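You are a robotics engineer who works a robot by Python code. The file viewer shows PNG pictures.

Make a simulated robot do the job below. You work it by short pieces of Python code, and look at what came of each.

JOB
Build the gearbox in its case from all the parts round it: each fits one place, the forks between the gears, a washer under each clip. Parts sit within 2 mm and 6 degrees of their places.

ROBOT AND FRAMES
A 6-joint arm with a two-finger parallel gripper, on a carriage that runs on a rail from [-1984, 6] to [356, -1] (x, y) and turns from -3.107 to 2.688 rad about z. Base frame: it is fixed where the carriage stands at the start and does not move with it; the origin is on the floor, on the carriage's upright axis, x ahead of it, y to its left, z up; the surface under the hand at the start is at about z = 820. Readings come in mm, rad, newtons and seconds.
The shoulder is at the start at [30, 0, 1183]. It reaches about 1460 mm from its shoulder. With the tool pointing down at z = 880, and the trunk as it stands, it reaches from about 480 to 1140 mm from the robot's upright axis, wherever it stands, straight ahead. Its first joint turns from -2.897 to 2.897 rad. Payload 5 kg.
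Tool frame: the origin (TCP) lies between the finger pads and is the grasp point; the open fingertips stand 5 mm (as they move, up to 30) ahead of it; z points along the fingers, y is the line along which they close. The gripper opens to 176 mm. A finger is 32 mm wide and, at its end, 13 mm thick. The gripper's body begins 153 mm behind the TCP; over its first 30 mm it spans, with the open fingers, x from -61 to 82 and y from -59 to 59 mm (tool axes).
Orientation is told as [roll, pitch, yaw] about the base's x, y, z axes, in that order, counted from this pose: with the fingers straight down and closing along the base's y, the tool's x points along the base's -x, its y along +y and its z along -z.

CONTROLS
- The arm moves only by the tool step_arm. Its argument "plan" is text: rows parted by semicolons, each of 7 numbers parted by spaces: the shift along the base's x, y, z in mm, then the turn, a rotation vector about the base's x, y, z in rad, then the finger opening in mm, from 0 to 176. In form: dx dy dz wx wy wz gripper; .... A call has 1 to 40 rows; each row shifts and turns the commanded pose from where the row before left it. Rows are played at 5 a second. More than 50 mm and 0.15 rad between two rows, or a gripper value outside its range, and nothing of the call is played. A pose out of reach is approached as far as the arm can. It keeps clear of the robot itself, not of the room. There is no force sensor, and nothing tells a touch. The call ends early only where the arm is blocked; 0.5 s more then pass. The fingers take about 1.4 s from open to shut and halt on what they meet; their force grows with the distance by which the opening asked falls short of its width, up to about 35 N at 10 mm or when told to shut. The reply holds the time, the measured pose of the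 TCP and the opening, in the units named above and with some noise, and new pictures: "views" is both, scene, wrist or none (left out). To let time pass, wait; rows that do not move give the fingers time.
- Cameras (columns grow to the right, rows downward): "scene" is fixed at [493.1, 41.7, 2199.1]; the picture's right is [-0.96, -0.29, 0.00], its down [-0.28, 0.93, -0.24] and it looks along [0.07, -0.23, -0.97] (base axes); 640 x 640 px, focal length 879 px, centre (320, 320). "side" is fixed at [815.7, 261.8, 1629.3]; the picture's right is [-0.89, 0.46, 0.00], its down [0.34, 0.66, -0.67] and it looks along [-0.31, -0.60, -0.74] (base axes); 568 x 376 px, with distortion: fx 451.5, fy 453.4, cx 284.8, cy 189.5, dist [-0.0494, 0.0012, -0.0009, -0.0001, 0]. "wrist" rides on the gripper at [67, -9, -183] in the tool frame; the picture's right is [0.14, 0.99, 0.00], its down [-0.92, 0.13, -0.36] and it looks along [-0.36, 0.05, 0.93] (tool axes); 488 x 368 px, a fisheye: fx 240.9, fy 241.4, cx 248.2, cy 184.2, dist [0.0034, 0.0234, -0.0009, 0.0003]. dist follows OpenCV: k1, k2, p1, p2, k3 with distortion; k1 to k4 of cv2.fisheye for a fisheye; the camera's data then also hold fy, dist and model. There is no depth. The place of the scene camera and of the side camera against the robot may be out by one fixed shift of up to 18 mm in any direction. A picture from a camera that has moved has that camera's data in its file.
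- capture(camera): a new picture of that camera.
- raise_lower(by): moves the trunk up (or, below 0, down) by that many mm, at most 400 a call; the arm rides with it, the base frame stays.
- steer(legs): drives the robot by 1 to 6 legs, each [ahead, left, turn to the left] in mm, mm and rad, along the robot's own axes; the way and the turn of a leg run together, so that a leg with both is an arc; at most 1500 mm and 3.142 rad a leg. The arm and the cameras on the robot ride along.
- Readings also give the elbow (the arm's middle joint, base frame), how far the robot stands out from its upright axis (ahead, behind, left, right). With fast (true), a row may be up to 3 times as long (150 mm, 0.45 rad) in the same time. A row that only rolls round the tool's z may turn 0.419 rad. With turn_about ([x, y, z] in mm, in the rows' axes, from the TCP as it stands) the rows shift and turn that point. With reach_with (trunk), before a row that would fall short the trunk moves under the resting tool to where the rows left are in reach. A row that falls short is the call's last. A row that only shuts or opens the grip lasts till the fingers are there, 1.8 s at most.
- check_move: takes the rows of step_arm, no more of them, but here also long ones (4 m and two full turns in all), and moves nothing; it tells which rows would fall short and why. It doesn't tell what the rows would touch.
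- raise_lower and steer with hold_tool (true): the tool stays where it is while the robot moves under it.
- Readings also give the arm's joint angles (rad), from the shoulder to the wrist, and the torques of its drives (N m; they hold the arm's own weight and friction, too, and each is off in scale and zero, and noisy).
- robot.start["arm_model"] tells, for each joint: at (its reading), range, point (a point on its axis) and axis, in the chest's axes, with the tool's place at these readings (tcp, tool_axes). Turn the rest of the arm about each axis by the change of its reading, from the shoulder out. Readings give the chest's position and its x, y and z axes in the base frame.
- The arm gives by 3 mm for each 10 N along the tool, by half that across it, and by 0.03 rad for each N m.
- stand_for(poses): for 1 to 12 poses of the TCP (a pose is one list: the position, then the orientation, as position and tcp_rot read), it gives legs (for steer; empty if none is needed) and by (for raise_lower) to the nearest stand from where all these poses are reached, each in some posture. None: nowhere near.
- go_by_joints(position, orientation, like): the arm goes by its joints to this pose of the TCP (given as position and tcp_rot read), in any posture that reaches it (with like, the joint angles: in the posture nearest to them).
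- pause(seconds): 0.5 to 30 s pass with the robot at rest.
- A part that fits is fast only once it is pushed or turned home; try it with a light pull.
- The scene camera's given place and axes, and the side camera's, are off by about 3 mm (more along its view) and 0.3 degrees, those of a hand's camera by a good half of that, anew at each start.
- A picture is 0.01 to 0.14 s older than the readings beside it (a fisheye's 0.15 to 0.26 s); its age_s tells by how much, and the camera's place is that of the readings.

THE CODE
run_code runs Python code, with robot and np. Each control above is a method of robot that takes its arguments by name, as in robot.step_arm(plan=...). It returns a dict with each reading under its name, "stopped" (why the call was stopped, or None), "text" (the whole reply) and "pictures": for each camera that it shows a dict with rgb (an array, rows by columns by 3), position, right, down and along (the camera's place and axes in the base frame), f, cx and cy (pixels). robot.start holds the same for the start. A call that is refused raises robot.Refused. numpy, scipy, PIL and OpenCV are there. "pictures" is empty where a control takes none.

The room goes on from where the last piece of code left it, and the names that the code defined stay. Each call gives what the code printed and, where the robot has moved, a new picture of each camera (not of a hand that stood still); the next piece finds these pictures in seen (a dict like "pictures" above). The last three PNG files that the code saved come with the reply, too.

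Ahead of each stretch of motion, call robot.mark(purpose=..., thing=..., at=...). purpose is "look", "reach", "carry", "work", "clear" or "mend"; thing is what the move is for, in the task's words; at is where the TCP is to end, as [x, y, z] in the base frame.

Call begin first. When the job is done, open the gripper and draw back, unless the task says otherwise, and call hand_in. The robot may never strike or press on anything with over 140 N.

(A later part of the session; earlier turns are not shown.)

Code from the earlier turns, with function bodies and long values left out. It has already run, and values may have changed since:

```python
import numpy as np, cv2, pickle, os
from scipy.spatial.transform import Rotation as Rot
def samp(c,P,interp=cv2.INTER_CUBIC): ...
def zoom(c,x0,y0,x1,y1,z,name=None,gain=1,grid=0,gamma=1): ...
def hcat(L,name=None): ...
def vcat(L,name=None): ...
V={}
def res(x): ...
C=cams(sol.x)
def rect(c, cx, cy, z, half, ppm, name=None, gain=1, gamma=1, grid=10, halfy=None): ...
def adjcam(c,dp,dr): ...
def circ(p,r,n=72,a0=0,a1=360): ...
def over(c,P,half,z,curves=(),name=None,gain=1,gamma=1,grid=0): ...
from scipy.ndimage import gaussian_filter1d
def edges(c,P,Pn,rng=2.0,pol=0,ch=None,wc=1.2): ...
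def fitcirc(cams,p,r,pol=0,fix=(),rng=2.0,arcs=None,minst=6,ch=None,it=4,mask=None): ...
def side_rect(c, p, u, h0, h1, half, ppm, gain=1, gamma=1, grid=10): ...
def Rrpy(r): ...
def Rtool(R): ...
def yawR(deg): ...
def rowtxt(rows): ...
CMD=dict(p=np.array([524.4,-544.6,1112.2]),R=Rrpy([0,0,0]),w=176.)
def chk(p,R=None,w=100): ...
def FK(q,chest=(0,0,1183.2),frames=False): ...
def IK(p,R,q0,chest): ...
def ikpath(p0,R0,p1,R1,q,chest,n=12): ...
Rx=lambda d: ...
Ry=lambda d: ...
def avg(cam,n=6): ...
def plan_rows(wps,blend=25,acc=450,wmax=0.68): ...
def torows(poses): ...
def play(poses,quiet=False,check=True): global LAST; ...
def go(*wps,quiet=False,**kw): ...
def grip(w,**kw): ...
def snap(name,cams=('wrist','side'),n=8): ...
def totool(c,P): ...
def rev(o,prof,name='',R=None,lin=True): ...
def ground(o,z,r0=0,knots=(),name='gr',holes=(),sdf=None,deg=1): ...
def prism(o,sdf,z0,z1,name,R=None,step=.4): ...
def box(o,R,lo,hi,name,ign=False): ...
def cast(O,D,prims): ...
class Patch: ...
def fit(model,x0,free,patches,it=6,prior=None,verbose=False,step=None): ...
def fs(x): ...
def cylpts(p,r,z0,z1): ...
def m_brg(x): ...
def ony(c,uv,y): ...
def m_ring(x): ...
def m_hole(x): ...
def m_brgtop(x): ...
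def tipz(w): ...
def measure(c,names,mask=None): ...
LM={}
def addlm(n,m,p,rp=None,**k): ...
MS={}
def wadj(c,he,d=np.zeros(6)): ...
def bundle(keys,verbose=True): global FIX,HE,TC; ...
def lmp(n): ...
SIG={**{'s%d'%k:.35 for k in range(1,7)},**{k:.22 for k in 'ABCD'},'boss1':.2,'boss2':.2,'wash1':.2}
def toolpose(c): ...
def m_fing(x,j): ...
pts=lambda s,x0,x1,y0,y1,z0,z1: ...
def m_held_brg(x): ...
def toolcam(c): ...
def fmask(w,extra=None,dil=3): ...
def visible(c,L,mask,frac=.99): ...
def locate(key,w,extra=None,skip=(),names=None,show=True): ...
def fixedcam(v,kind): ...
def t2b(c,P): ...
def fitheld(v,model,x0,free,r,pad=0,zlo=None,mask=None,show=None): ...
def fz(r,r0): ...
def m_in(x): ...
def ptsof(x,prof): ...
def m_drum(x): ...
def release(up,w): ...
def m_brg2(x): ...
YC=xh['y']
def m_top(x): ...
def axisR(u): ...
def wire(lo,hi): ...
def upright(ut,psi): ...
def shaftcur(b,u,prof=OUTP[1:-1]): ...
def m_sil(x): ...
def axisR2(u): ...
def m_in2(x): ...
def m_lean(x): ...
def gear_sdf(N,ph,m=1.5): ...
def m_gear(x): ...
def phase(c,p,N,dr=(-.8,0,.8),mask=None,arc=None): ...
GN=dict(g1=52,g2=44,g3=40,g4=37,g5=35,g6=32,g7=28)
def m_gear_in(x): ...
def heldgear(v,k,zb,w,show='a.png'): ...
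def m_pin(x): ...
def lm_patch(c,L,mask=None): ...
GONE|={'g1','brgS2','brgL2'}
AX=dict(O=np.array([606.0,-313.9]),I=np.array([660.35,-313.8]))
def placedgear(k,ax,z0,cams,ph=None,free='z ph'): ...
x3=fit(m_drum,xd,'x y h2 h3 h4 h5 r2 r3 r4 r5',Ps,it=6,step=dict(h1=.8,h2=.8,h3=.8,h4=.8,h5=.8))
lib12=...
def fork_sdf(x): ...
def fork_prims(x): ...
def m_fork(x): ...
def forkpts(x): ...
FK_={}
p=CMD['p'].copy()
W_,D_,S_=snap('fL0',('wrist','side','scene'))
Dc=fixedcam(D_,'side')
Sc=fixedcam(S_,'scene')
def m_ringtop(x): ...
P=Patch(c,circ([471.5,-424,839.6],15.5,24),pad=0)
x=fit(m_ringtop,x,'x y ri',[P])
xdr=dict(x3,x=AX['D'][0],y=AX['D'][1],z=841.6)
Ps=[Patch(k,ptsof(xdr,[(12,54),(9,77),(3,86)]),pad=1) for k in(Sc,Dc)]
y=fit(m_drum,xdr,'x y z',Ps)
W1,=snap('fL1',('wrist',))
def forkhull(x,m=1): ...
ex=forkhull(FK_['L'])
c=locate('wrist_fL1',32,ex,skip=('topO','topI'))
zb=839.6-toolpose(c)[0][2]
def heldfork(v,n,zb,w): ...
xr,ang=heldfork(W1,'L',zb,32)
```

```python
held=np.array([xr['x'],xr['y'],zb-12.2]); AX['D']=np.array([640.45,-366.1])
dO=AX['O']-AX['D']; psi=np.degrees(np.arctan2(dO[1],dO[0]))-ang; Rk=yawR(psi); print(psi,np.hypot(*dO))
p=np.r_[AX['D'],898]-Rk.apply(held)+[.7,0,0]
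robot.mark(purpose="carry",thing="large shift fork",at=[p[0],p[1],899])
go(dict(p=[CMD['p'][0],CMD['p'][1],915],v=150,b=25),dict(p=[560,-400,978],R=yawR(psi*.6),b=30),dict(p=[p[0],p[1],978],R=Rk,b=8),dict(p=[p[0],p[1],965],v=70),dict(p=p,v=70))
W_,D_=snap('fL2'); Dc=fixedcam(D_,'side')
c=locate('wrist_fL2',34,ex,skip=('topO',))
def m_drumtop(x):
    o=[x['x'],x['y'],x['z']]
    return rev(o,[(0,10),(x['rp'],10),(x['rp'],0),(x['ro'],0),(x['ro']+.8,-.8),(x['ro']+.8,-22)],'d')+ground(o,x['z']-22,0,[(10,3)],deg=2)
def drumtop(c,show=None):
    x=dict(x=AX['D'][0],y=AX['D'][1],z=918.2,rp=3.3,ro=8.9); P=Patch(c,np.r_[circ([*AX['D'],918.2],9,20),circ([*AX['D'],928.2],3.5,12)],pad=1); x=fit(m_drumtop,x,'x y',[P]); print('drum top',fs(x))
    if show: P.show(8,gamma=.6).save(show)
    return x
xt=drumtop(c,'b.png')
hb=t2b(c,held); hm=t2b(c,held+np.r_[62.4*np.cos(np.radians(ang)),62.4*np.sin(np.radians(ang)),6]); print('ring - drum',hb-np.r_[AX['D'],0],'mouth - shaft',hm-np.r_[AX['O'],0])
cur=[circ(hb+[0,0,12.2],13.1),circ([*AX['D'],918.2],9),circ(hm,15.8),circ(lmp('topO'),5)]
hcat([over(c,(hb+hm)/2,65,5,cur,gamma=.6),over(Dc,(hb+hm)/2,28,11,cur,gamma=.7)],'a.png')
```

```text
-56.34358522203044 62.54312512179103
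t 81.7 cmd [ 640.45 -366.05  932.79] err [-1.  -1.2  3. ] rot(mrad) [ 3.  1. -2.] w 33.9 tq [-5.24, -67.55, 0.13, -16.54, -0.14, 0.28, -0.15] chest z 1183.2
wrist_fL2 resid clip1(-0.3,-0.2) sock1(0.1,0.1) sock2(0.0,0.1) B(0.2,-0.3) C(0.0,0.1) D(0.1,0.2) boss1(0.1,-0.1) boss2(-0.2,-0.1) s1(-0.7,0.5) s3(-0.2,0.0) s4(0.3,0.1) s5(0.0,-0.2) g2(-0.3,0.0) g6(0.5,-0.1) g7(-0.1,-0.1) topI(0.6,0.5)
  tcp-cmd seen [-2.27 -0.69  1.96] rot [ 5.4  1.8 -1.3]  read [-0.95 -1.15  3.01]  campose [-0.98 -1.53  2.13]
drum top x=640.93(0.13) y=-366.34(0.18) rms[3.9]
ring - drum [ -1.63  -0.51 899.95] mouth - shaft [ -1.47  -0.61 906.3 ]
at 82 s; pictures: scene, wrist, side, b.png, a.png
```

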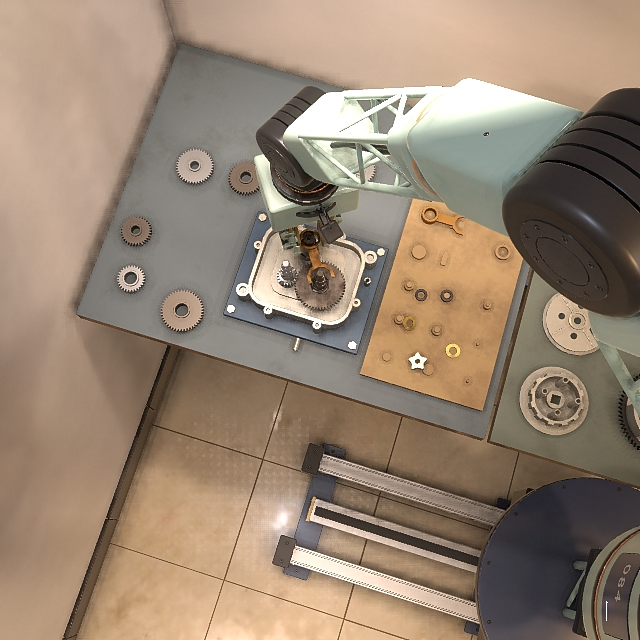

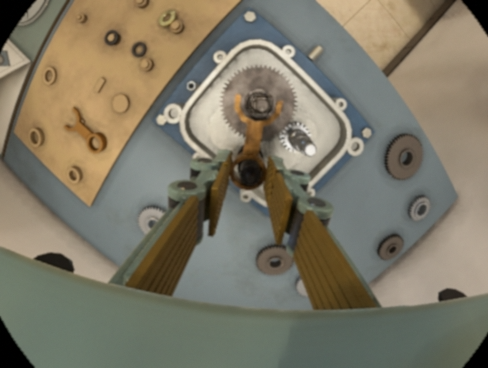

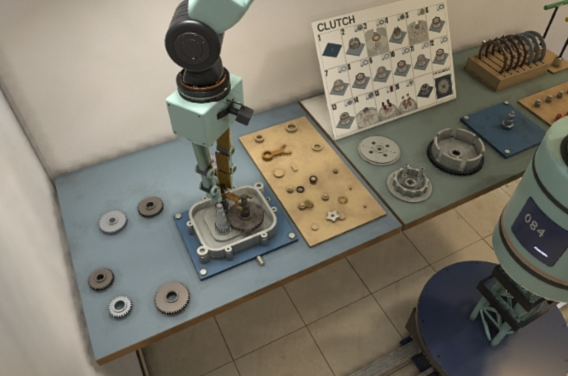

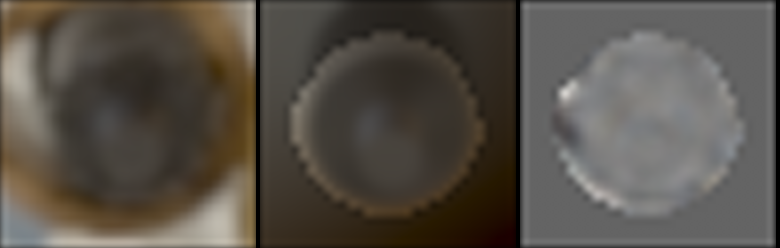

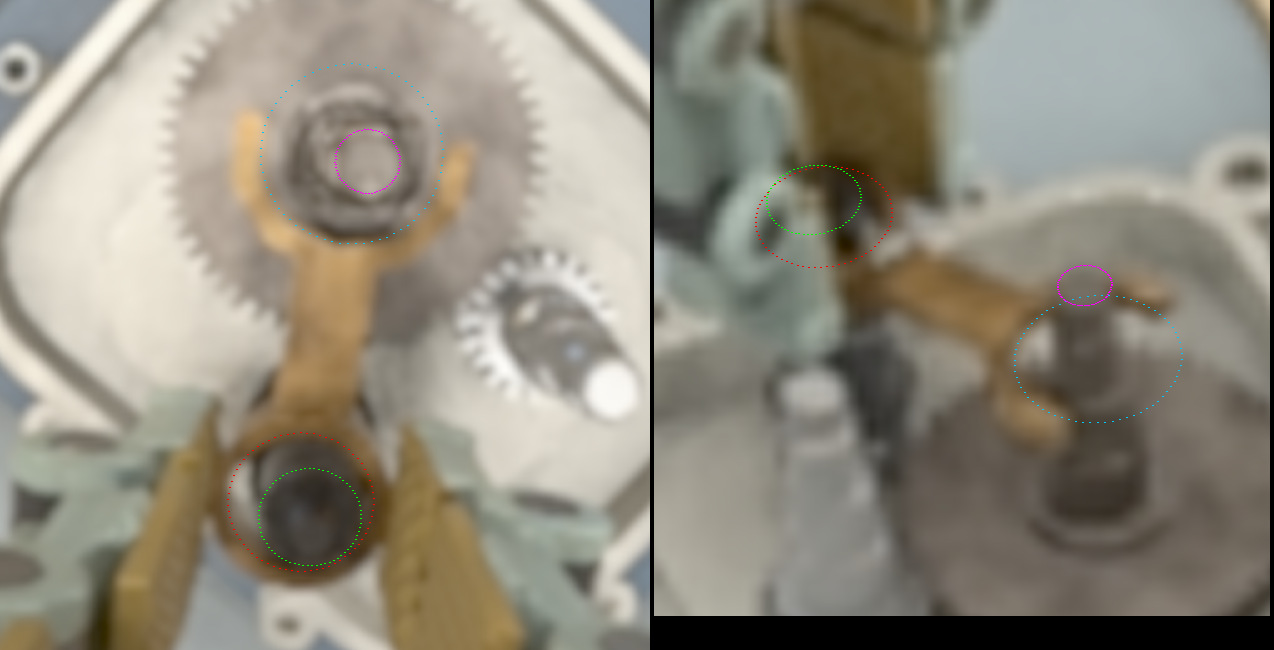

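```python
lib13=r'''
def look(key,w,ex,held,tgt,skip=(),cams=('wrist',)):
    snap(key,cams); c=locate('wrist_'+key,w,ex,skip=skip,show=False); hb=t2b(c,held); d=hb-np.r_[tgt,0]
    tp,Rt=toolpose(c); print(key,'n',len(MS['wrist_'+key]),'offset',d[:2],'z',round(d[2],2),'| tcp-cmd',tp-CMD['p']); return c,d
def insert(key,w,ex,held,tgt,d,zc,zf,press=4,skip=(),thing='',eng=3,stop=None):
    """d: measured offset (x,y) and height of the held part's foot; zc: where it first engages; zf: where it ends"""
    if np.hypot(*d[:2])>1.2:
        go(dict(p=CMD['p']-[d[0],d[1],max(d[2]-zc-2,.5)],v=25),quiet=True); c,d=look(key+'_a',w,ex,held,tgt,skip)
    r0=LAST; p=CMD['p']-d
    r=go(dict(p=p+[0,0,d[2]-.7],v=20),dict(p=p+[0,0,zc-eng],v=14),quiet=True); f=fz(r,r0); print('force on entry',round(f,1),'z reading',round(r['position'][2]-CMD['p'][2],1))
    if f<4.5:
        robot.mark(purpose="work",thing=thing,at=list(p+[0,0,zf]))
        z1=zf-press if stop is None else stop
        r=go(*([dict(p=p+[0,0,z1+8],v=45)] if zc-eng-z1>12 else []),dict(p=p+[0,0,z1],v=16),quiet=True); print('force at end',round(fz(r,r0),1),r['joint torques'])
    return look(key+'_b',w,ex,held,tgt,skip,cams=('wrist','side'))+(f<4.5,)
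'''
open('lib13.py','w').write(lib13); exec(lib13)
AX['D']=np.array([640.55,-366.1]); d=hb-np.r_[AX['D'],0]
c,d,ok=insert('fL3',34,ex,held,AX['D'],d,895.5,863.8,press=2.5,skip=('topO',),thing='large shift fork')
hb=t2b(c,held); hm=t2b(c,held+np.r_[62.4*np.cos(np.radians(ang)),62.4*np.sin(np.radians(ang)),6]); print('mouth - shaft',hm-np.r_[AX['O'],0])
Dc=fixedcam(V['side_fL3_b'],'side'); cur=[circ(hb+[0,0,12.2],13.1),circ(hm,15.8)]
hcat([over(c,(hb+hm)/2,65,5,cur,gamma=.6),over(Dc,(hb+hm)/2,28,11,cur,gamma=.7)],'a.png')
```

```text
fL3_a n 17 offset [-0.35 -0.28] z 898.45 | tcp-cmd [-2.7  -0.87  2.9 ]
force on entry 2.0 z reading 1.9
force at end 10.8 [-4.99, -60.06, 0.52, -15.21, 0.73, -1.18, -0.1]
fL3_b n 14 offset [0.36 0.66] z 864.9 | tcp-cmd [-2.28 -0.18  6.51]
mouth - shaft [  0.61   0.57 871.03]
at 84 s; pictures: scene, wrist, side, a.png
```

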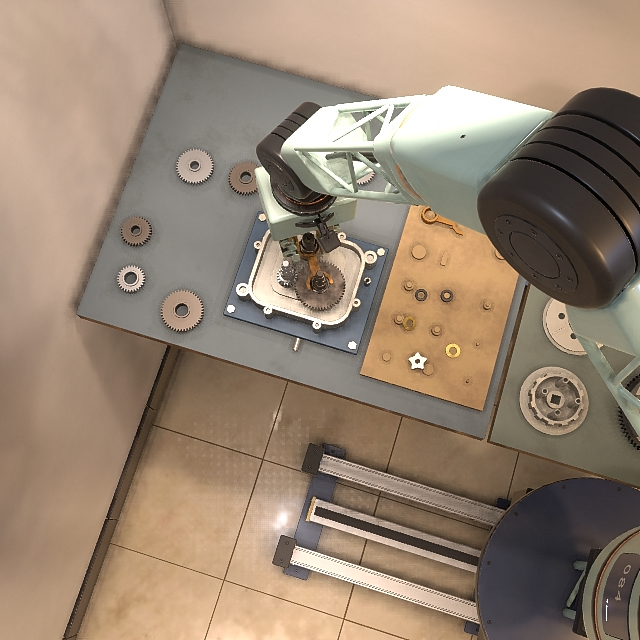

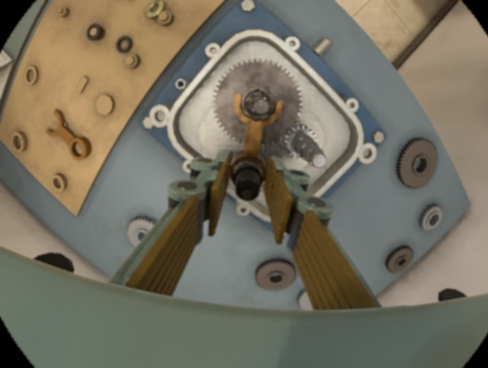

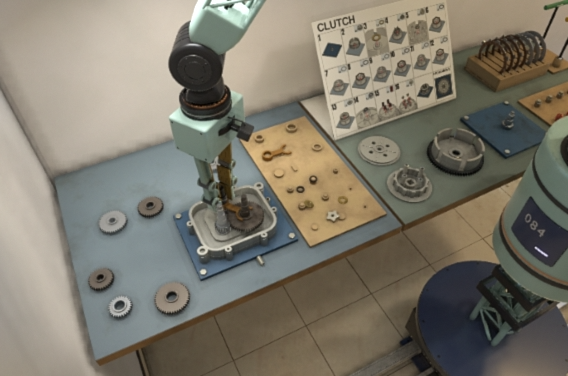

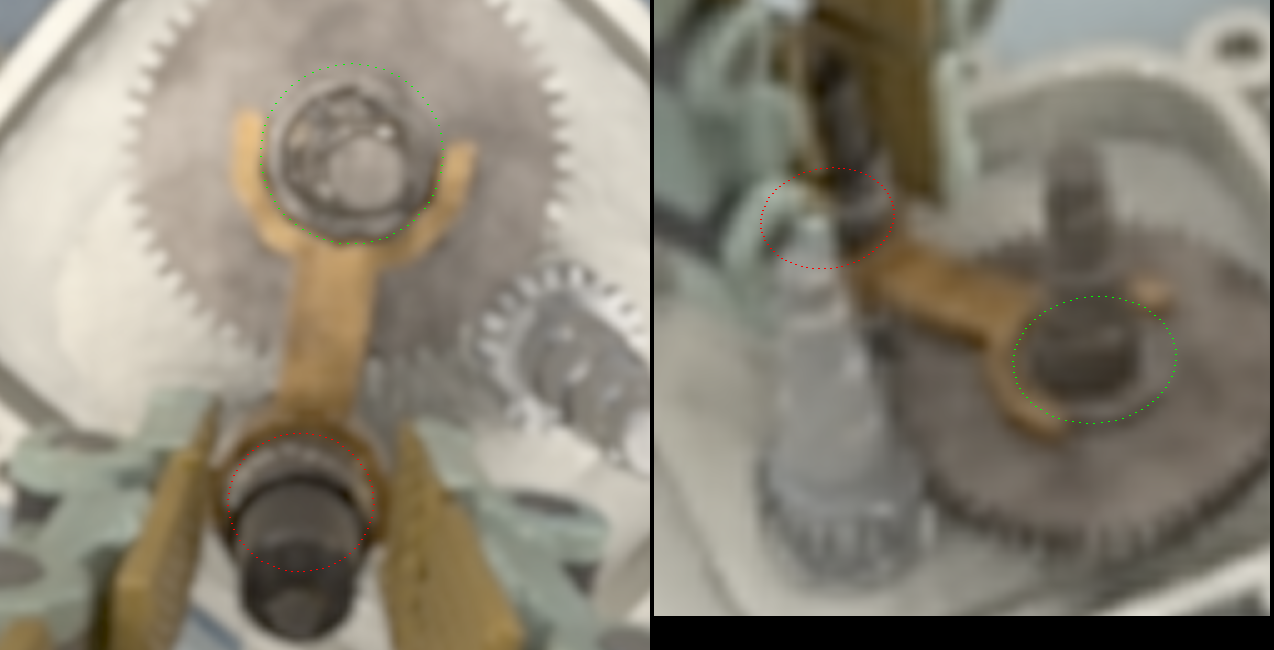

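```python
lib14=r'''
SKIPC=('topO','topI')
def gear_hover(k,R,pre,tiltoff=(0,0)):
    """from the case to above gear k; pre: waypoints that clear the case"""
    g=lmp(k); w=GN[k]*1.5+3+10; z=Rtool(R)[:,2]; pg=np.array([g[0]+tiltoff[0],g[1]+tiltoff[1],823.6])-z*29.7-R.apply([0,YC,0])
    robot.mark(purpose="reach",thing=GNAME[k],at=list(pg))
    go(*pre,dict(p=pg-z*85,R=R,w=w,b=30),dict(p=pg-z*28,v=110))
    snap(k+'a',('wrist','side','scene')); c=locate('wrist_'+k+'a',w,skip=SKIPC,show=False)
    x=fit(m_hole,LM[k]['x'],'x y',[lm_patch(c,LM[k])]); e=toolpose(c)[0]-CMD['p']
    print(k,'n',len(MS['wrist_'+k+'a']),'tcp-cmd',e,'bore-map',round(x['x']-g[0],2),round(x['y']-g[1],2))
    return pg+[x['x']-g[0],x['y']-g[1],0]-e*[1,1,.6]
def gear_grasp(k,pg):
    N=GN[k]; go(dict(p=pg,v=80),quiet=True); r=grip(N*1.5-12); w=r['width']
    v,=snap(k+'b',('wrist',)); ex=cylpts([0,0,0],N*.75+3,18,34); GONE.add(k)
    c=locate('wrist_'+k+'b',w,ex,skip=SKIPC,show=False); tp,Rt=toolpose(c)
    zb=833.9-tp[2]; xb,xh=heldgear(v,k,zb,w,show=None); print('zb',round(zb,2),'tcp-cmd',tp-CMD['p'])
    return dict(k=k,w=w,ex=ex,held=np.array([(xb['x']+xh['x'])/2,(xb['y']+xh['y'])/2,zb-13.8]),ph=xh['ph'])
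def mesh_yaw(k,ph,psi0,other=None):
    """yaw near psi0 (deg) at which gear k (tooth arc ph in the hand) meshes with the other (N, tooth arc) ; k on the output shaft"""
    if other is None: return psi0
    No,pho=other; P=np.pi*1.5; e=(pho-No*.75*np.pi+P/2)%P-P/2; want=-e+P/2; Rp=GN[k]*.75
    dd=(want-ph-np.radians(psi0)*Rp+P/2)%P-P/2; return psi0+np.degrees(dd/Rp)
def gear_carry(H,ax,R,zc,bias=(0,0)):
    k=H['k']; p=np.r_[AX[ax],zc+19]-R.apply(H['held'])+[*bias,0]; p0=CMD['p'].copy(); zt=928.5+11-H['held'][2]+5
    robot.mark(purpose="carry",thing=GNAME[k],at=[p[0],p[1],p[2]-35])
    d=p[:2]-p0[:2]; d/=np.linalg.norm(d)
    go(dict(p=[p0[0],p0[1],905],v=150,b=25),dict(p=[*(p[:2]-d*110),zt],R=R,b=30),dict(p=[p[0],p[1],zt],b=8),dict(p=[p[0],p[1],max(zt-13,p[2]+1)],v=70),dict(p=p,v=70),quiet=True)
    return look(k+'c',H['w'],H['ex'],H['held'],AX[ax],SKIPC)
def gear_insert(H,ax,d,zc):
    k=H['k']; go(dict(p=CMD['p']-[d[0],d[1],min(4,d[2]-zc-3)],v=40,b=2),dict(p=CMD['p']-[d[0],d[1],d[2]-zc-2.5],v=45),quiet=True)
    c,d=look(k+'d',H['w'],H['ex'],H['held'],AX[ax],SKIPC)
    return insert(k+'e',H['w'],H['ex'],H['held'],AX[ax],d,zc,zc-16,press=3,skip=SKIPC,thing=GNAME[k])
GNAME=dict(g7="second gear of the input shaft (28 teeth)",g2="second gear of the output shaft (44 teeth)",g5="third gear of the input shaft (35 teeth)",g4="third gear of the output shaft (37 teeth)",g3="top gear of the input shaft (40 teeth)",g6="top gear of the output shaft (32 teeth)")
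def caseview(key,name='a.png',cur=()):
    Dc=fixedcam(V['side_'+key],'side'); Sc=fixedcam(V['scene_'+key],'scene')
    hcat([over(Sc,[632,-328,885],48,5.5,cur),over(Dc,[632,-328,885],38,7,cur,gamma=.8)],name); return Sc,Dc
'''
open('lib14.py','w').write(lib14); exec(lib14)
robot.mark(purpose="clear",thing="large shift fork",at=[640,-366,970])
release(3.3,41); p=CMD['p'].copy()
pg=gear_hover('g7',yawR(30),[dict(p=[p[0],p[1],985],v=150,b=16),dict(p=[760,-310,985],R=yawR(-10),w=55,b=40)])
Sc,Dc=caseview('g7a')
```

```text
t 89.7 cmd [ 904.81 -245.78  881.3 ] err [-0.   0.5 -0.5] rot(mrad) [-2. -0.  5.] w 54.3 tq [-4.26, -81.85, -1.66, -20.87, -0.07, 0.27, 0.07] chest z 1182.6
g7 n 5 tcp-cmd [-0.36  0.09  0.21] bore-map 0.04 0.22
at 90 s; pictures: scene, wrist, side, a.png
```

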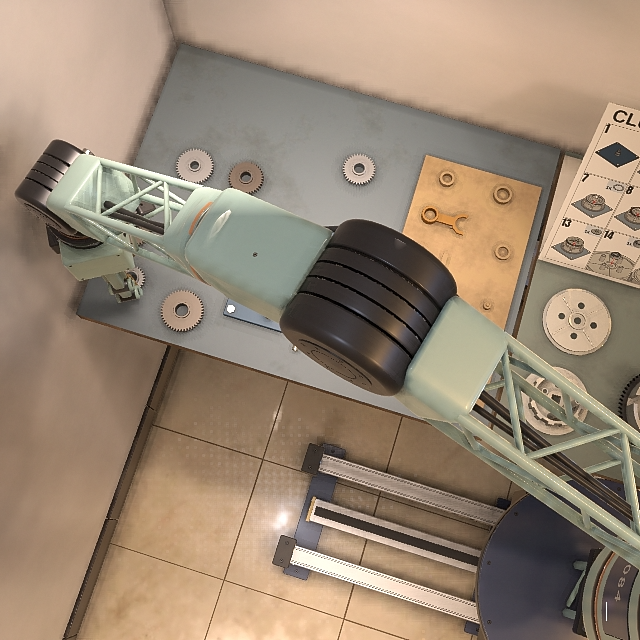

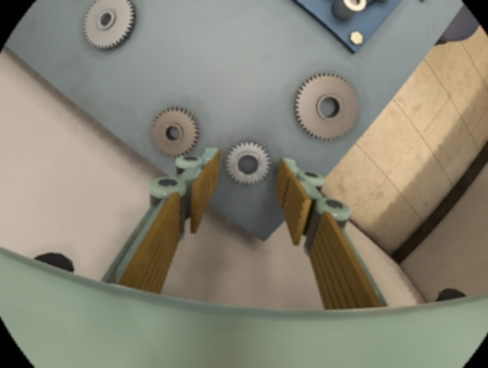

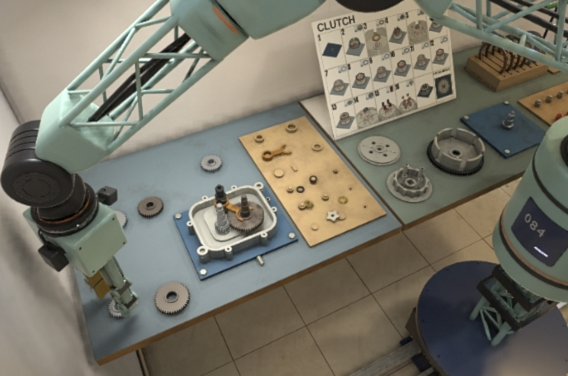

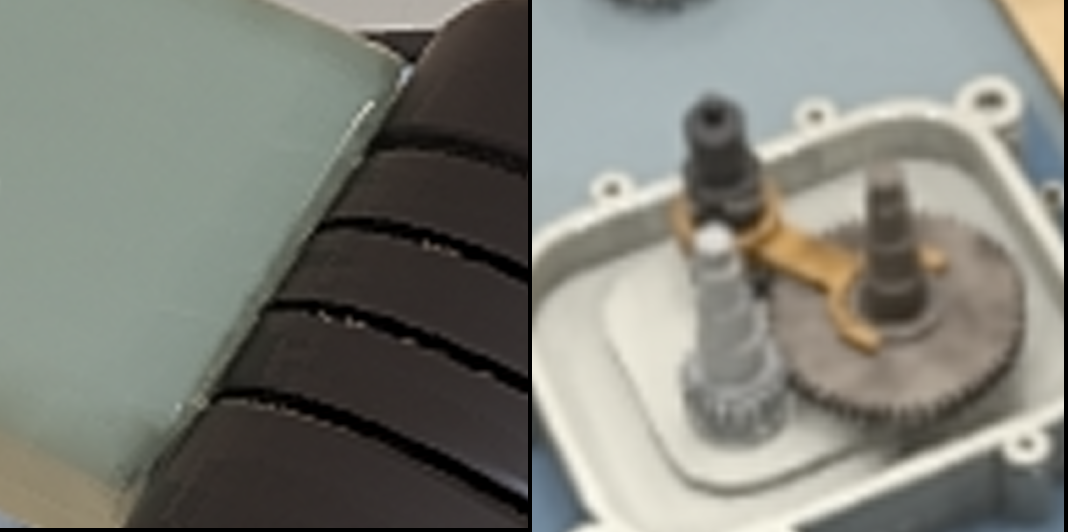

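```python
H=gear_grasp('g7',pg); print(H['w'],H['held'],H['ph'])
c,d=gear_carry(H,'I',yawR(30),886.7,bias=(.8,0))
```

```text
t 91.5 cmd [ 905.2  -245.66  853.17] err [ 0.5 -1.8  2.4] rot(mrad) [-2. -0.  5.] w 40.5 tq [-3.75, -83.19, -1.12, -17.78, -0.06, 0.01, 0.15] chest z 1182.6
bore x=0.01(0.04) y=0.60(0.04) ri=10.26(0.03) rms[5.2]
gear x=-0.05(0.03) y=0.55(0.03) ph=3.93(0.04) rms[5.9] [4.7 5.1 5.1 5.2 5.  4.8 4.2 3.9]
zb -19.8 tcp-cmd [ 0.18 -1.14  0.53]
40.5 [ -0.02   0.58 -33.6 ] 3.930877334915736
g7c n 14 offset [ 0.37 -0.87] z 905.49 | tcp-cmd [-0.35 -0.83 -0.21]
at 95 s; pictures: scene, wrist, side
```

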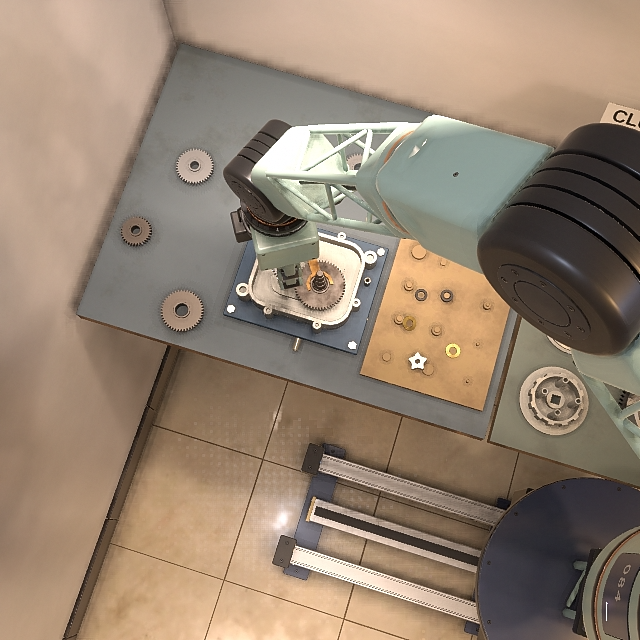

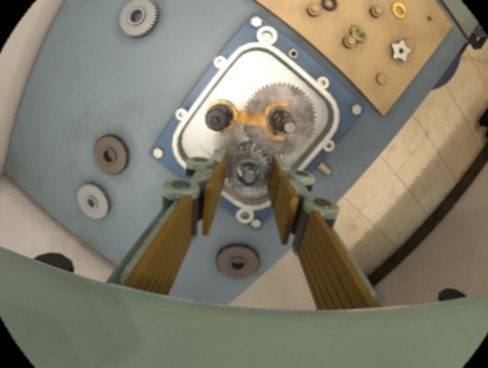

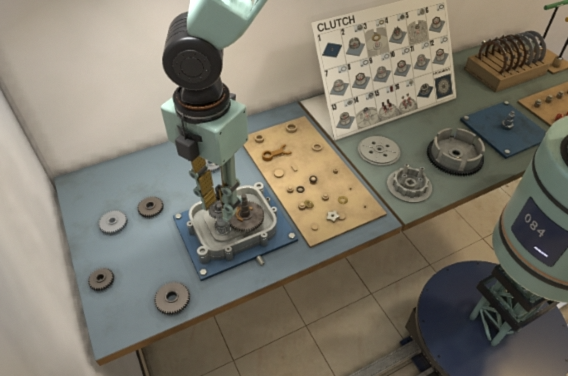

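```python
c,d,ok=gear_insert(H,'I',d,886.7)
PH={'g7':H['ph']+np.radians(30)*21}
```

```text
g7d n 13 offset [0.09 0.42] z 890.79 | tcp-cmd [-0.37 -0.47  1.39]
force on entry -1.3 z reading 2.0
force at end 11.3 [-4.72, -58.25, -0.87, -12.25, 0.5, 0.59, -0.03]
g7e_b n 13 offset [-0.78 -0.01] z 872.65 | tcp-cmd [-1.17 -0.38  6.34]
at 97 s; pictures: scene, wrist, side
```

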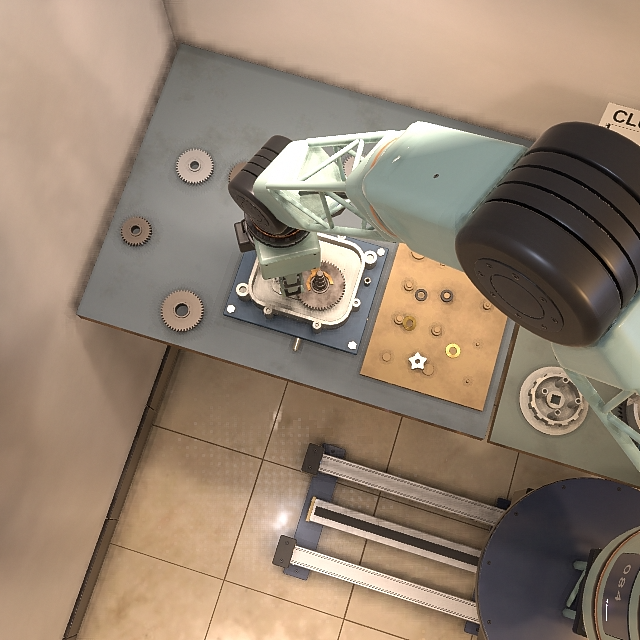

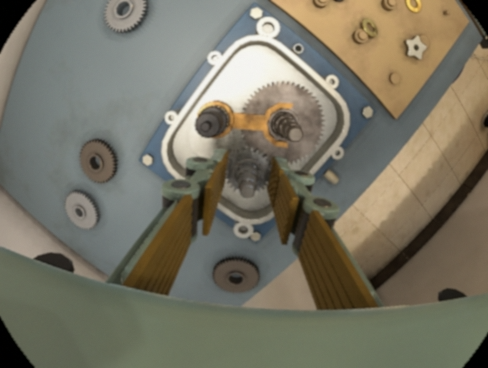

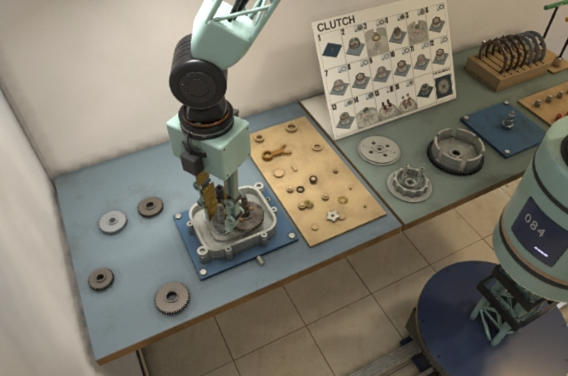

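```python
robot.mark(purpose="clear",thing=GNAME['g7'],at=[660,-314,970])
release(4.5,48); p=CMD['p'].copy()
pg=gear_hover('g2',yawR(-15),[dict(p=[p[0],p[1],982],v=150,b=16),dict(p=[745,-260,975],R=yawR(5),w=79,b=40)])
Sc,Dc=caseview('g2a'); x,Ps=placedgear('g7','I',882.3,[Dc],ph=PH['g7']%4.712,free='z'); x,Ps=placedgear('g1','O',867,[Dc],ph=2.1,free='z')
```

```text
t 101.5 cmd [ 808.26 -219.69  881.3 ] err [-0.1  0.8  1.8] rot(mrad) [ 2. -4.  2.] w 79.8 tq [-4.81, -74.46, -1.6, -18.42, -0.1, 0.04, -0.05] chest z 1182.6
g2 n 9 tcp-cmd [-1.6   1.24  0.49] bore-map -0.05 -0.02
g7 face top z=882.62(0.35) rms[12.0]
g1 face top z=866.87(0.30) rms[18.9]
at 102 s; pictures: scene, wrist, side, a.png
```

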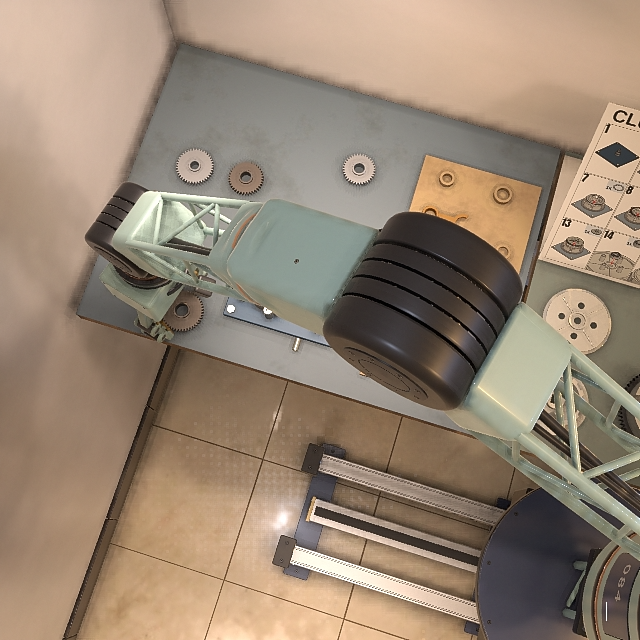

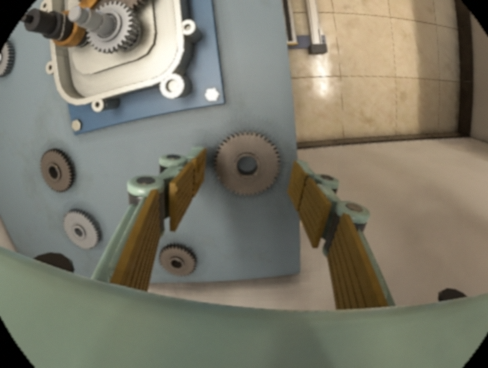

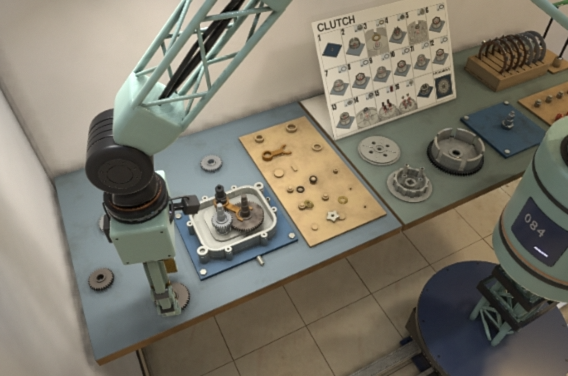

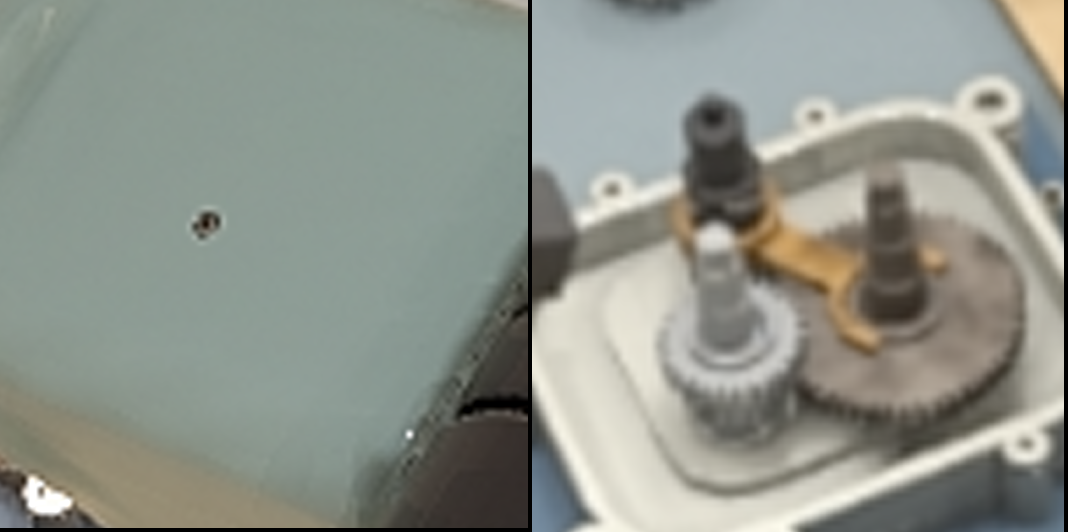

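```python
src=open('lib14.py').read().replace("zc,zc-16,press=3","zc,zc-14.5,press=3.5"); open('lib14.py','w').write(src); exec(src)
x,Ps=placedgear('g7','I',882.7,[C['wrist_g2a']],ph=PH['g7']%4.712,free='ph'); print('expected',PH['g7']%4.712); PH['g7']=x['ph']
H=gear_grasp('g2',pg); print(H['w'],H['held'],H['ph'])
psi=mesh_yaw('g2',H['ph'],-15,(28,PH['g7'])); print(psi)
c,d=gear_carry(H,'O',yawR(psi),886.9,bias=(.8,0))
```

```text
g7 face top ph=0.99(0.03) rms[10.4]
expected 0.7904516224800133
t 103.3 cmd [ 809.81 -220.95  853.01] err [-0.4  0.5  1.7] rot(mrad) [ 0. -2.  2.] w 64.5 tq [-5.07, -74.81, 0.45, -18.85, -0.11, 0.2, 0.0] chest z 1182.6
bore x=-1.13(0.05) y=0.65(0.04) ri=10.33(0.04) rms[2.9]
gear x=-1.04(0.03) y=0.44(0.03) ph=1.73(0.04) rms[6.8] [3.6 3.6 3.5 3.4 3.4 3.5 3.5 3.5]
zb -20.42 tcp-cmd [-0.47  0.93  1.31]
64.5 [ -1.08   0.55 -34.22] 1.7315330708758294
-16.991912400276952
g2c n 11 offset [ 1.09 -1.45] z 910.42 | tcp-cmd [ 0.26 -1.35  4.52]
at 106 s; pictures: scene, wrist, side
```

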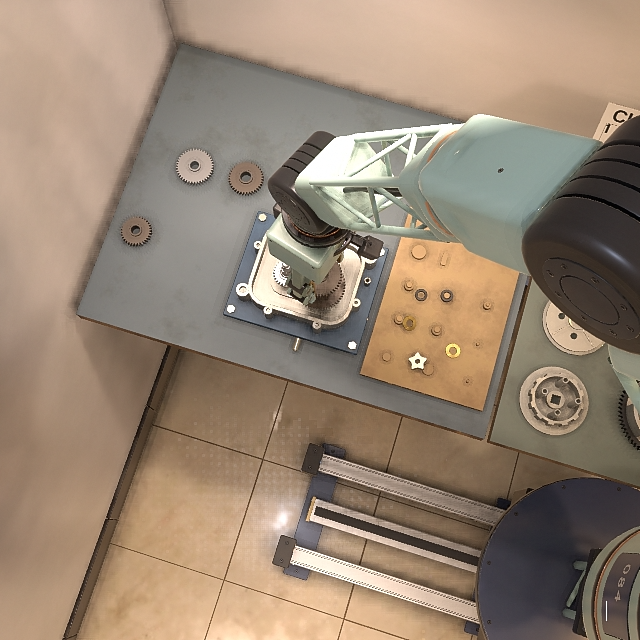

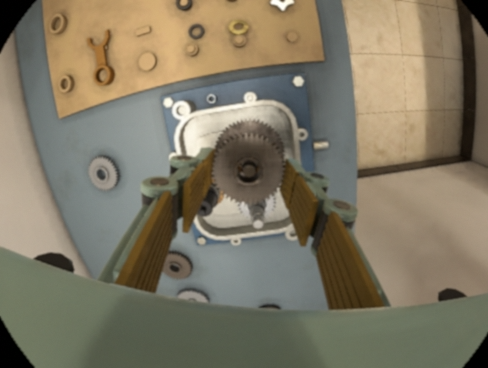

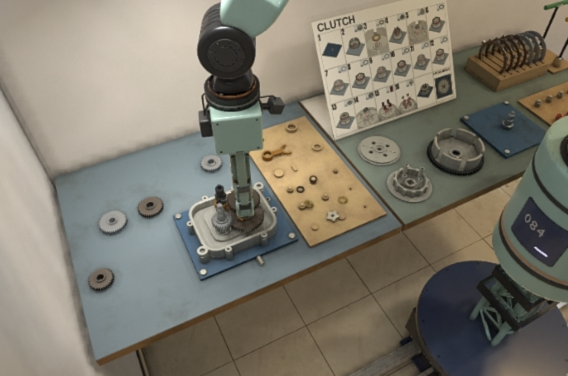

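```python
print(LAST['text']); print(CMD['p'])
x=fitheld(V['wrist_g2c'],m_gear_in,dict(x=H['held'][0],y=H['held'][1],z=H['held'][2]+13.8,hh=3.5,t=10.3,ri=10.3,rh=13.2,N=44,ph=H['ph']),'x y z ph',34,pad=1,mask=fmask(64.5,dil=1)); print(fs(x))
hcat([over(c,np.r_[AX['O'],920],55,6,gamma=.7),over(fixedcam(V['side_g2a'],'side')|dict(rgb=seen['side']['rgb']),np.r_[AX['O'],905],30,11,gamma=.7)],'a.png')
```

```text
time: 106.1
position: [609.3, -317.1, 942.2]
tcp_rot: [-0.002, -0.002, -0.292]
width: 64.5
joint angles: [0.44, 0.702, 0.0, 1.88, -0.003, 0.56, -0.145]
joint torques: [-2.53, -65.74, 0.89, -15.79, 0.31, 0.06, -0.3]
elbow: [347.2, -193.3, 1650.7]
joints allow a turn about the tool's z of: [3.142, -2.793]
trunk travel left (down, up): [-150.0, 200.0]
robot x, y, heading: [-92.5, 1.0, 0.004]
stands out: [772.0, 2122.0, 337.0, 384.0]
chest position: [-92.8, 0.6, 1182.6]
chest axes: [[1.0, -0.0001, -0.0002], [0.0001, 1.0, 0.0001], [0.0002, -0.0001, 1.0]]
[ 607.67 -314.74  940.12]
x=-0.68(0.11) y=0.54(0.06) z=-21.80(0.34) ph=1.92(0.07) rms[15.0]
at 106 s; pictures: a.png
```

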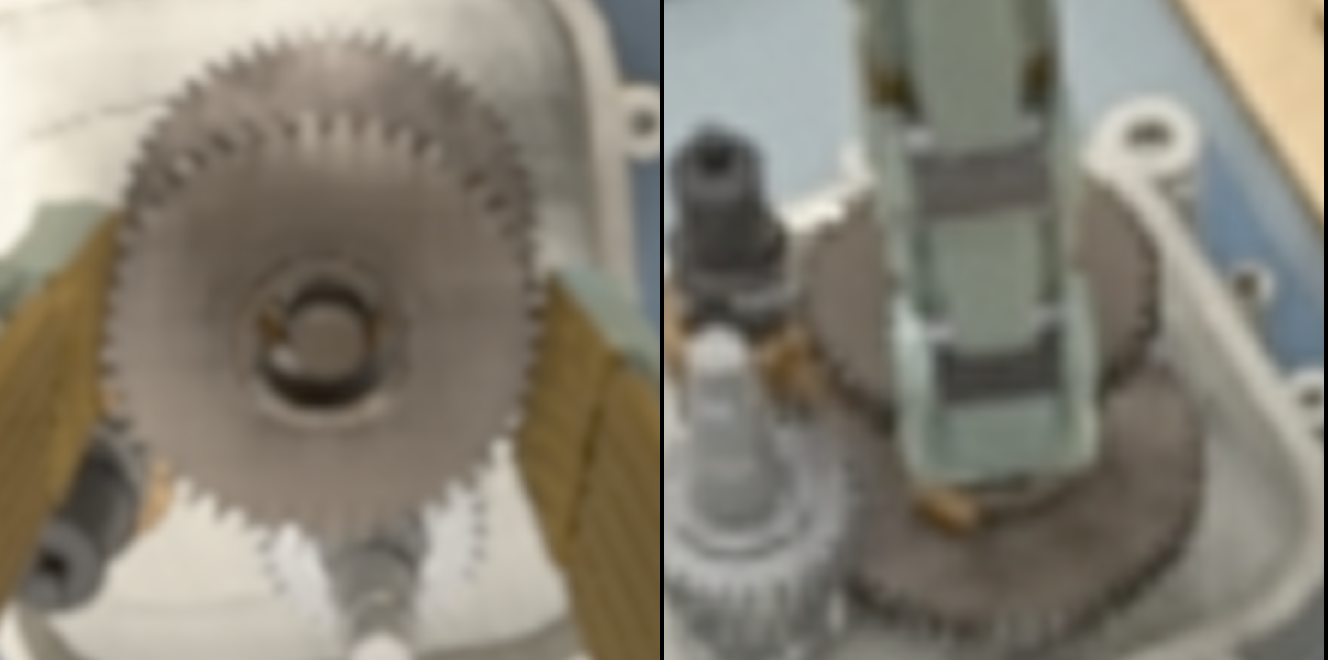

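```python
c=locate('wrist_g2c',H['w'],H['ex'],skip=SKIPC)
d[2]-=1
c,d,ok=gear_insert(H,'O',d,886.9)
```

```text
wrist_g2c resid clip1(0.1,-0.3) sock1(0.6,1.2) sock2(-3.2,-5.2) A(-1.7,0.8) B(-0.5,0.7) D(0.3,-0.3) boss1(0.3,0.1) s3(0.3,-0.4) s4(-0.5,-0.4) s6(0.1,-0.4) g5(-0.4,0.3)
  tcp-cmd seen [ 0.26 -1.35  4.52] rot [-3.  -1.   4.2]  read [ 1.63 -2.36  2.08]  campose [ 0.7  -1.92  2.06]
g2d n 10 offset [-1.38  0.76] z 888.33 | tcp-cmd [-1.05 -0.65  2.44]
g2e_a n 10 offset [-0.54  0.68] z 887.65 | tcp-cmd [-1.51  0.02  2.26]
force on entry 1.8 z reading 2.0
force at end 12.3 [-6.2, -56.85, 1.85, -11.04, 0.2, 0.35, -0.01]
g2e_b n 10 offset [ 0.45 -0.6 ] z 871.79 | tcp-cmd [-1.03 -0.53  5.16]
at 110 s; pictures: scene, wrist, side
```

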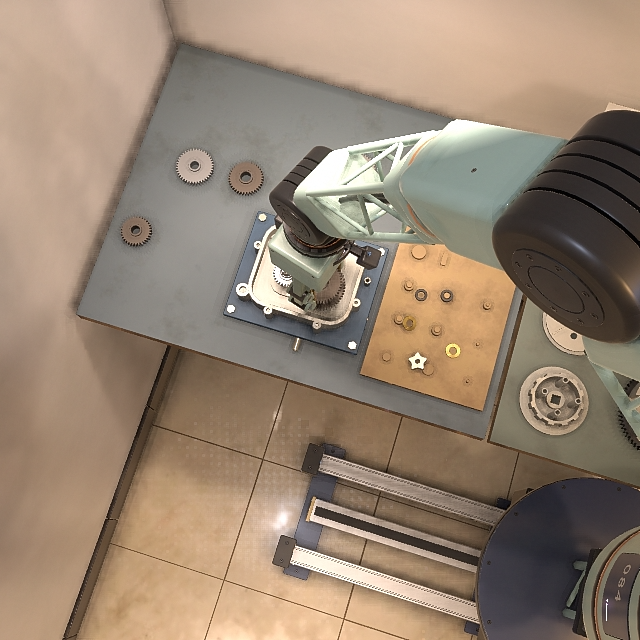

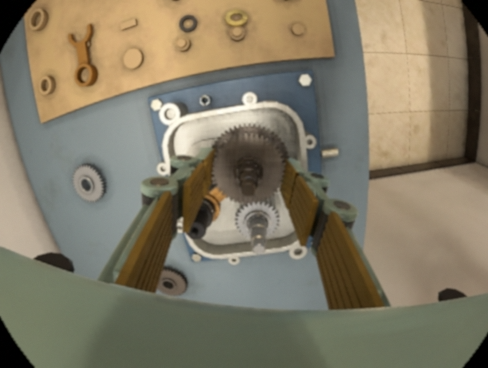

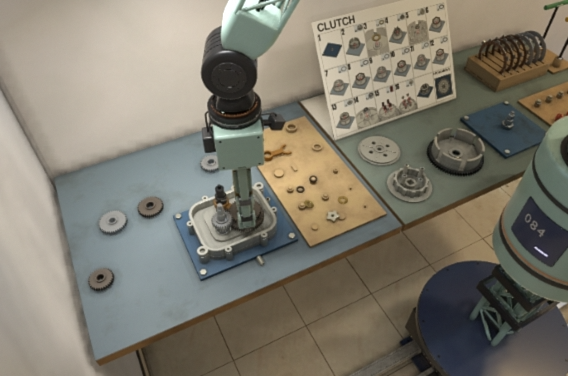

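```python
SIG.update(sock1=.25,sock2=.3,wash1=.45,clip1=.2)
robot.mark(purpose="clear",thing=GNAME['g2'],at=[606,-314,970])
release(4,72); p=CMD['p'].copy()
pg=gear_hover('g5',yawR(30),[dict(p=[p[0],p[1],982],v=150,b=16),dict(p=[606,-440,978],R=yawR(12),w=65.5,b=40)])
Sc,Dc=caseview('g5a'); x,Ps=placedgear('g2','O',882.7,[Sc,Dc]); x,Ps=placedgear('g7','I',882.7,[Sc,Dc],ph=PH['g7'])
```

```text
t 113.4 cmd [ 605.89 -534.71  881.3 ] err [-0.4 -0.8  1.9] rot(mrad) [1. 3. 1.] w 65.5 tq [-2.58, -70.44, -1.23, -16.74, -0.12, 0.36, 0.25] chest z 1182.6
g5 n 7 tcp-cmd [-0.45 -0.4   0.8 ] bore-map 0.07 -0.01
g2 face top z=884.24(0.08) ph=1.56(0.03) rms[23.9, 15.0]
g7 face top z=882.22(0.20) ph=1.10(0.08) rms[31.0, 13.1]
at 113 s; pictures: scene, wrist, side, a.png
```

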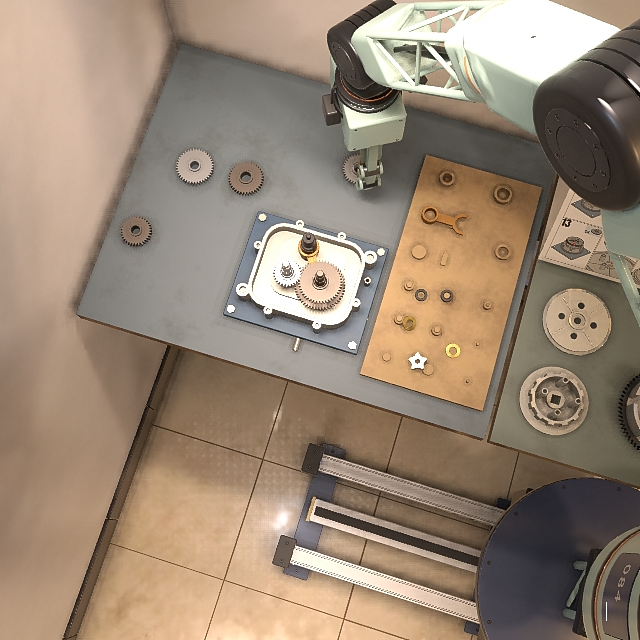

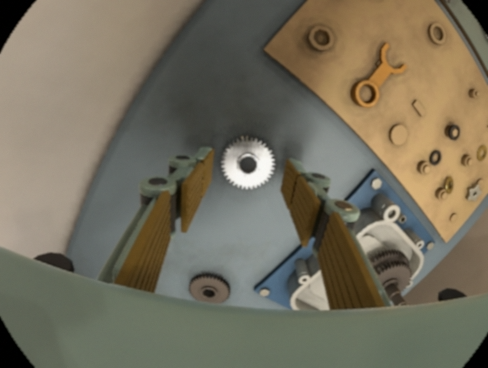

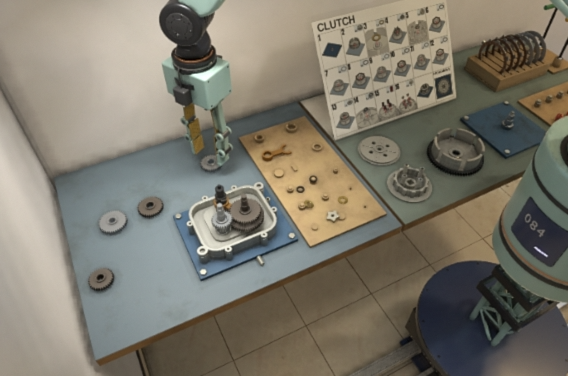

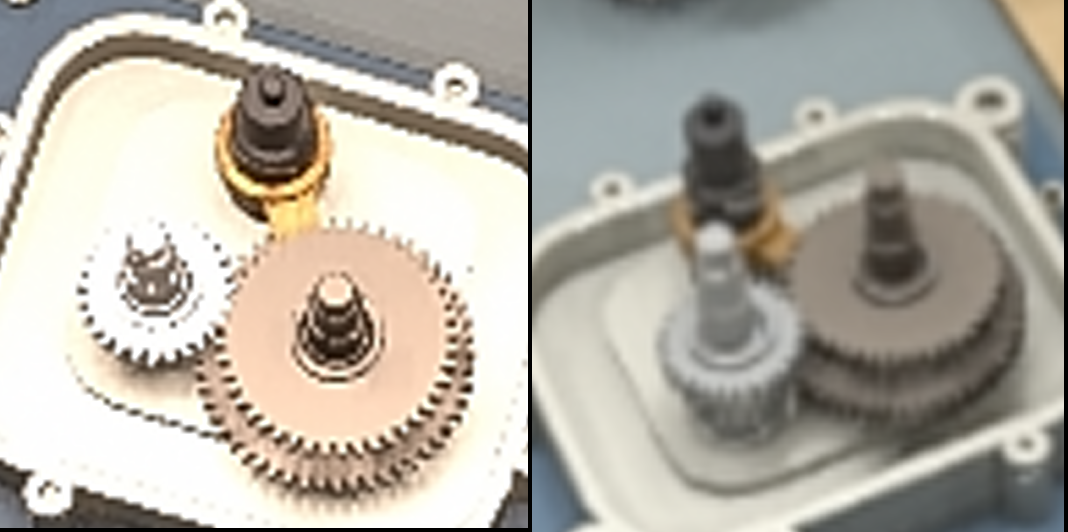

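```python
x,Ps=placedgear('g2','O',882.7,[Sc,Dc],free='x y z ph'); x,Ps=placedgear('g2','O',882.7,[Dc],ph=1.56,free='z')
H=gear_grasp('g5',pg); print(H['w'],H['held'],H['ph'])
c,d=gear_carry(H,'I',yawR(30),902.9,bias=(.8,0))
```

```text
g2 face top x=606.33(0.04) y=-314.42(0.05) z=882.92(0.13) ph=1.62(0.03) rms[22.9, 15.3]
g2 face top z=883.49(0.16) rms[15.1]
t 115.4 cmd [ 606.41 -534.33  852.82] err [-0.8  0.1  2.3] rot(mrad) [-1.  2.  1.] w 50.0 tq [-1.78, -71.2, -1.69, -17.25, -0.12, 0.47, -0.3] chest z 1182.6
bore x=-0.28(0.04) y=0.50(0.04) ri=8.93(0.03) rms[8.2]
gear x=-0.31(0.03) y=0.69(0.03) ph=2.34(0.03) rms[10.7] [8.6 8.4 7.9 7.2 6.2 6.9 7.8 8.2]
zb -20.06 tcp-cmd [-0.46  0.78  1.14]
50.0 [ -0.29   0.6  -33.86] 2.338623728258978
g5c n 11 offset [-0.28  0.46] z 922.82 | tcp-cmd [-1.03  0.46  0.92]
at 118 s; pictures: scene, wrist, side
```

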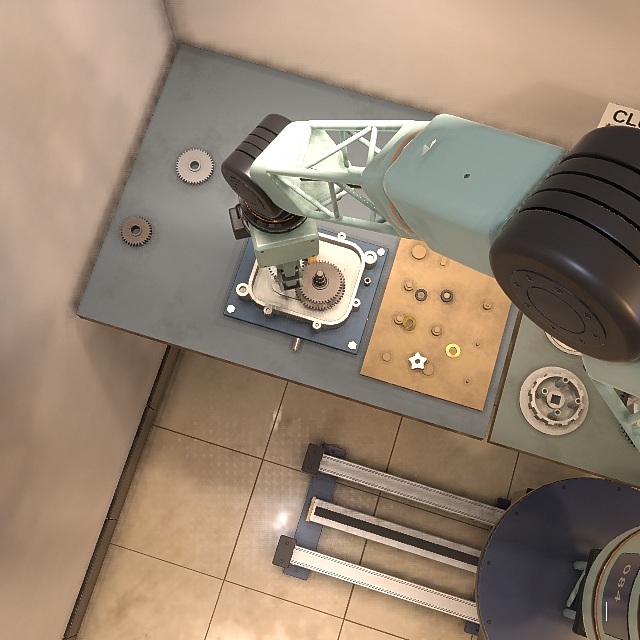

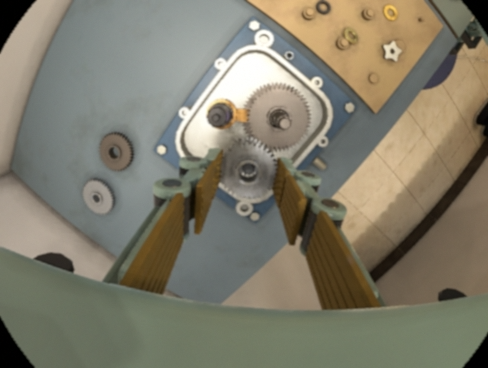

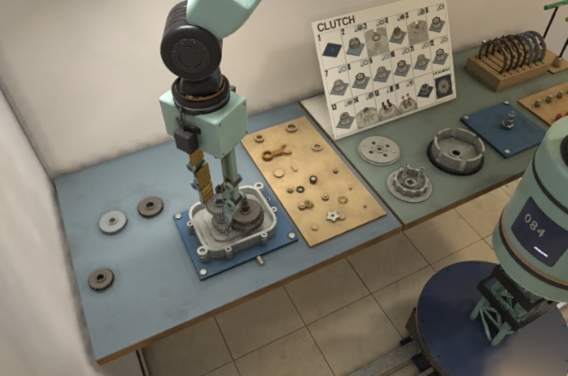

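```python
src=open('lib13.py').read().replace("r=go(dict(p=p+[0,0,d[2]-.7],v=20),dict(p=p+[0,0,zc-eng],v=14),quiet=True)","r=go(*([dict(p=p+[0,0,d[2]-3],v=40,b=2),dict(p=p+[0,0,zc+2],v=45)] if d[2]-zc>8 else [dict(p=p+[0,0,d[2]-.7],v=20)]),dict(p=p+[0,0,zc-eng],v=14),quiet=True)"); open('lib13.py','w').write(src); exec(src)
c,d,ok=insert('g5e',H['w'],H['ex'],H['held'],AX['I'],d,902.9,888.4,press=3.5,skip=SKIPC,thing=GNAME['g5'])
PH['g5']=H['ph']+np.radians(30)*26.25
```

```text
force on entry -2.4 z reading 2.4
force at end 4.8 [-5.12, -61.74, 0.43, -16.97, 0.46, -0.38, 0.23]
g5e_b n 12 offset [0.36 0.24] z 887.85 | tcp-cmd [-0.55  0.7   3.87]
at 121 s; pictures: scene, wrist, side
```

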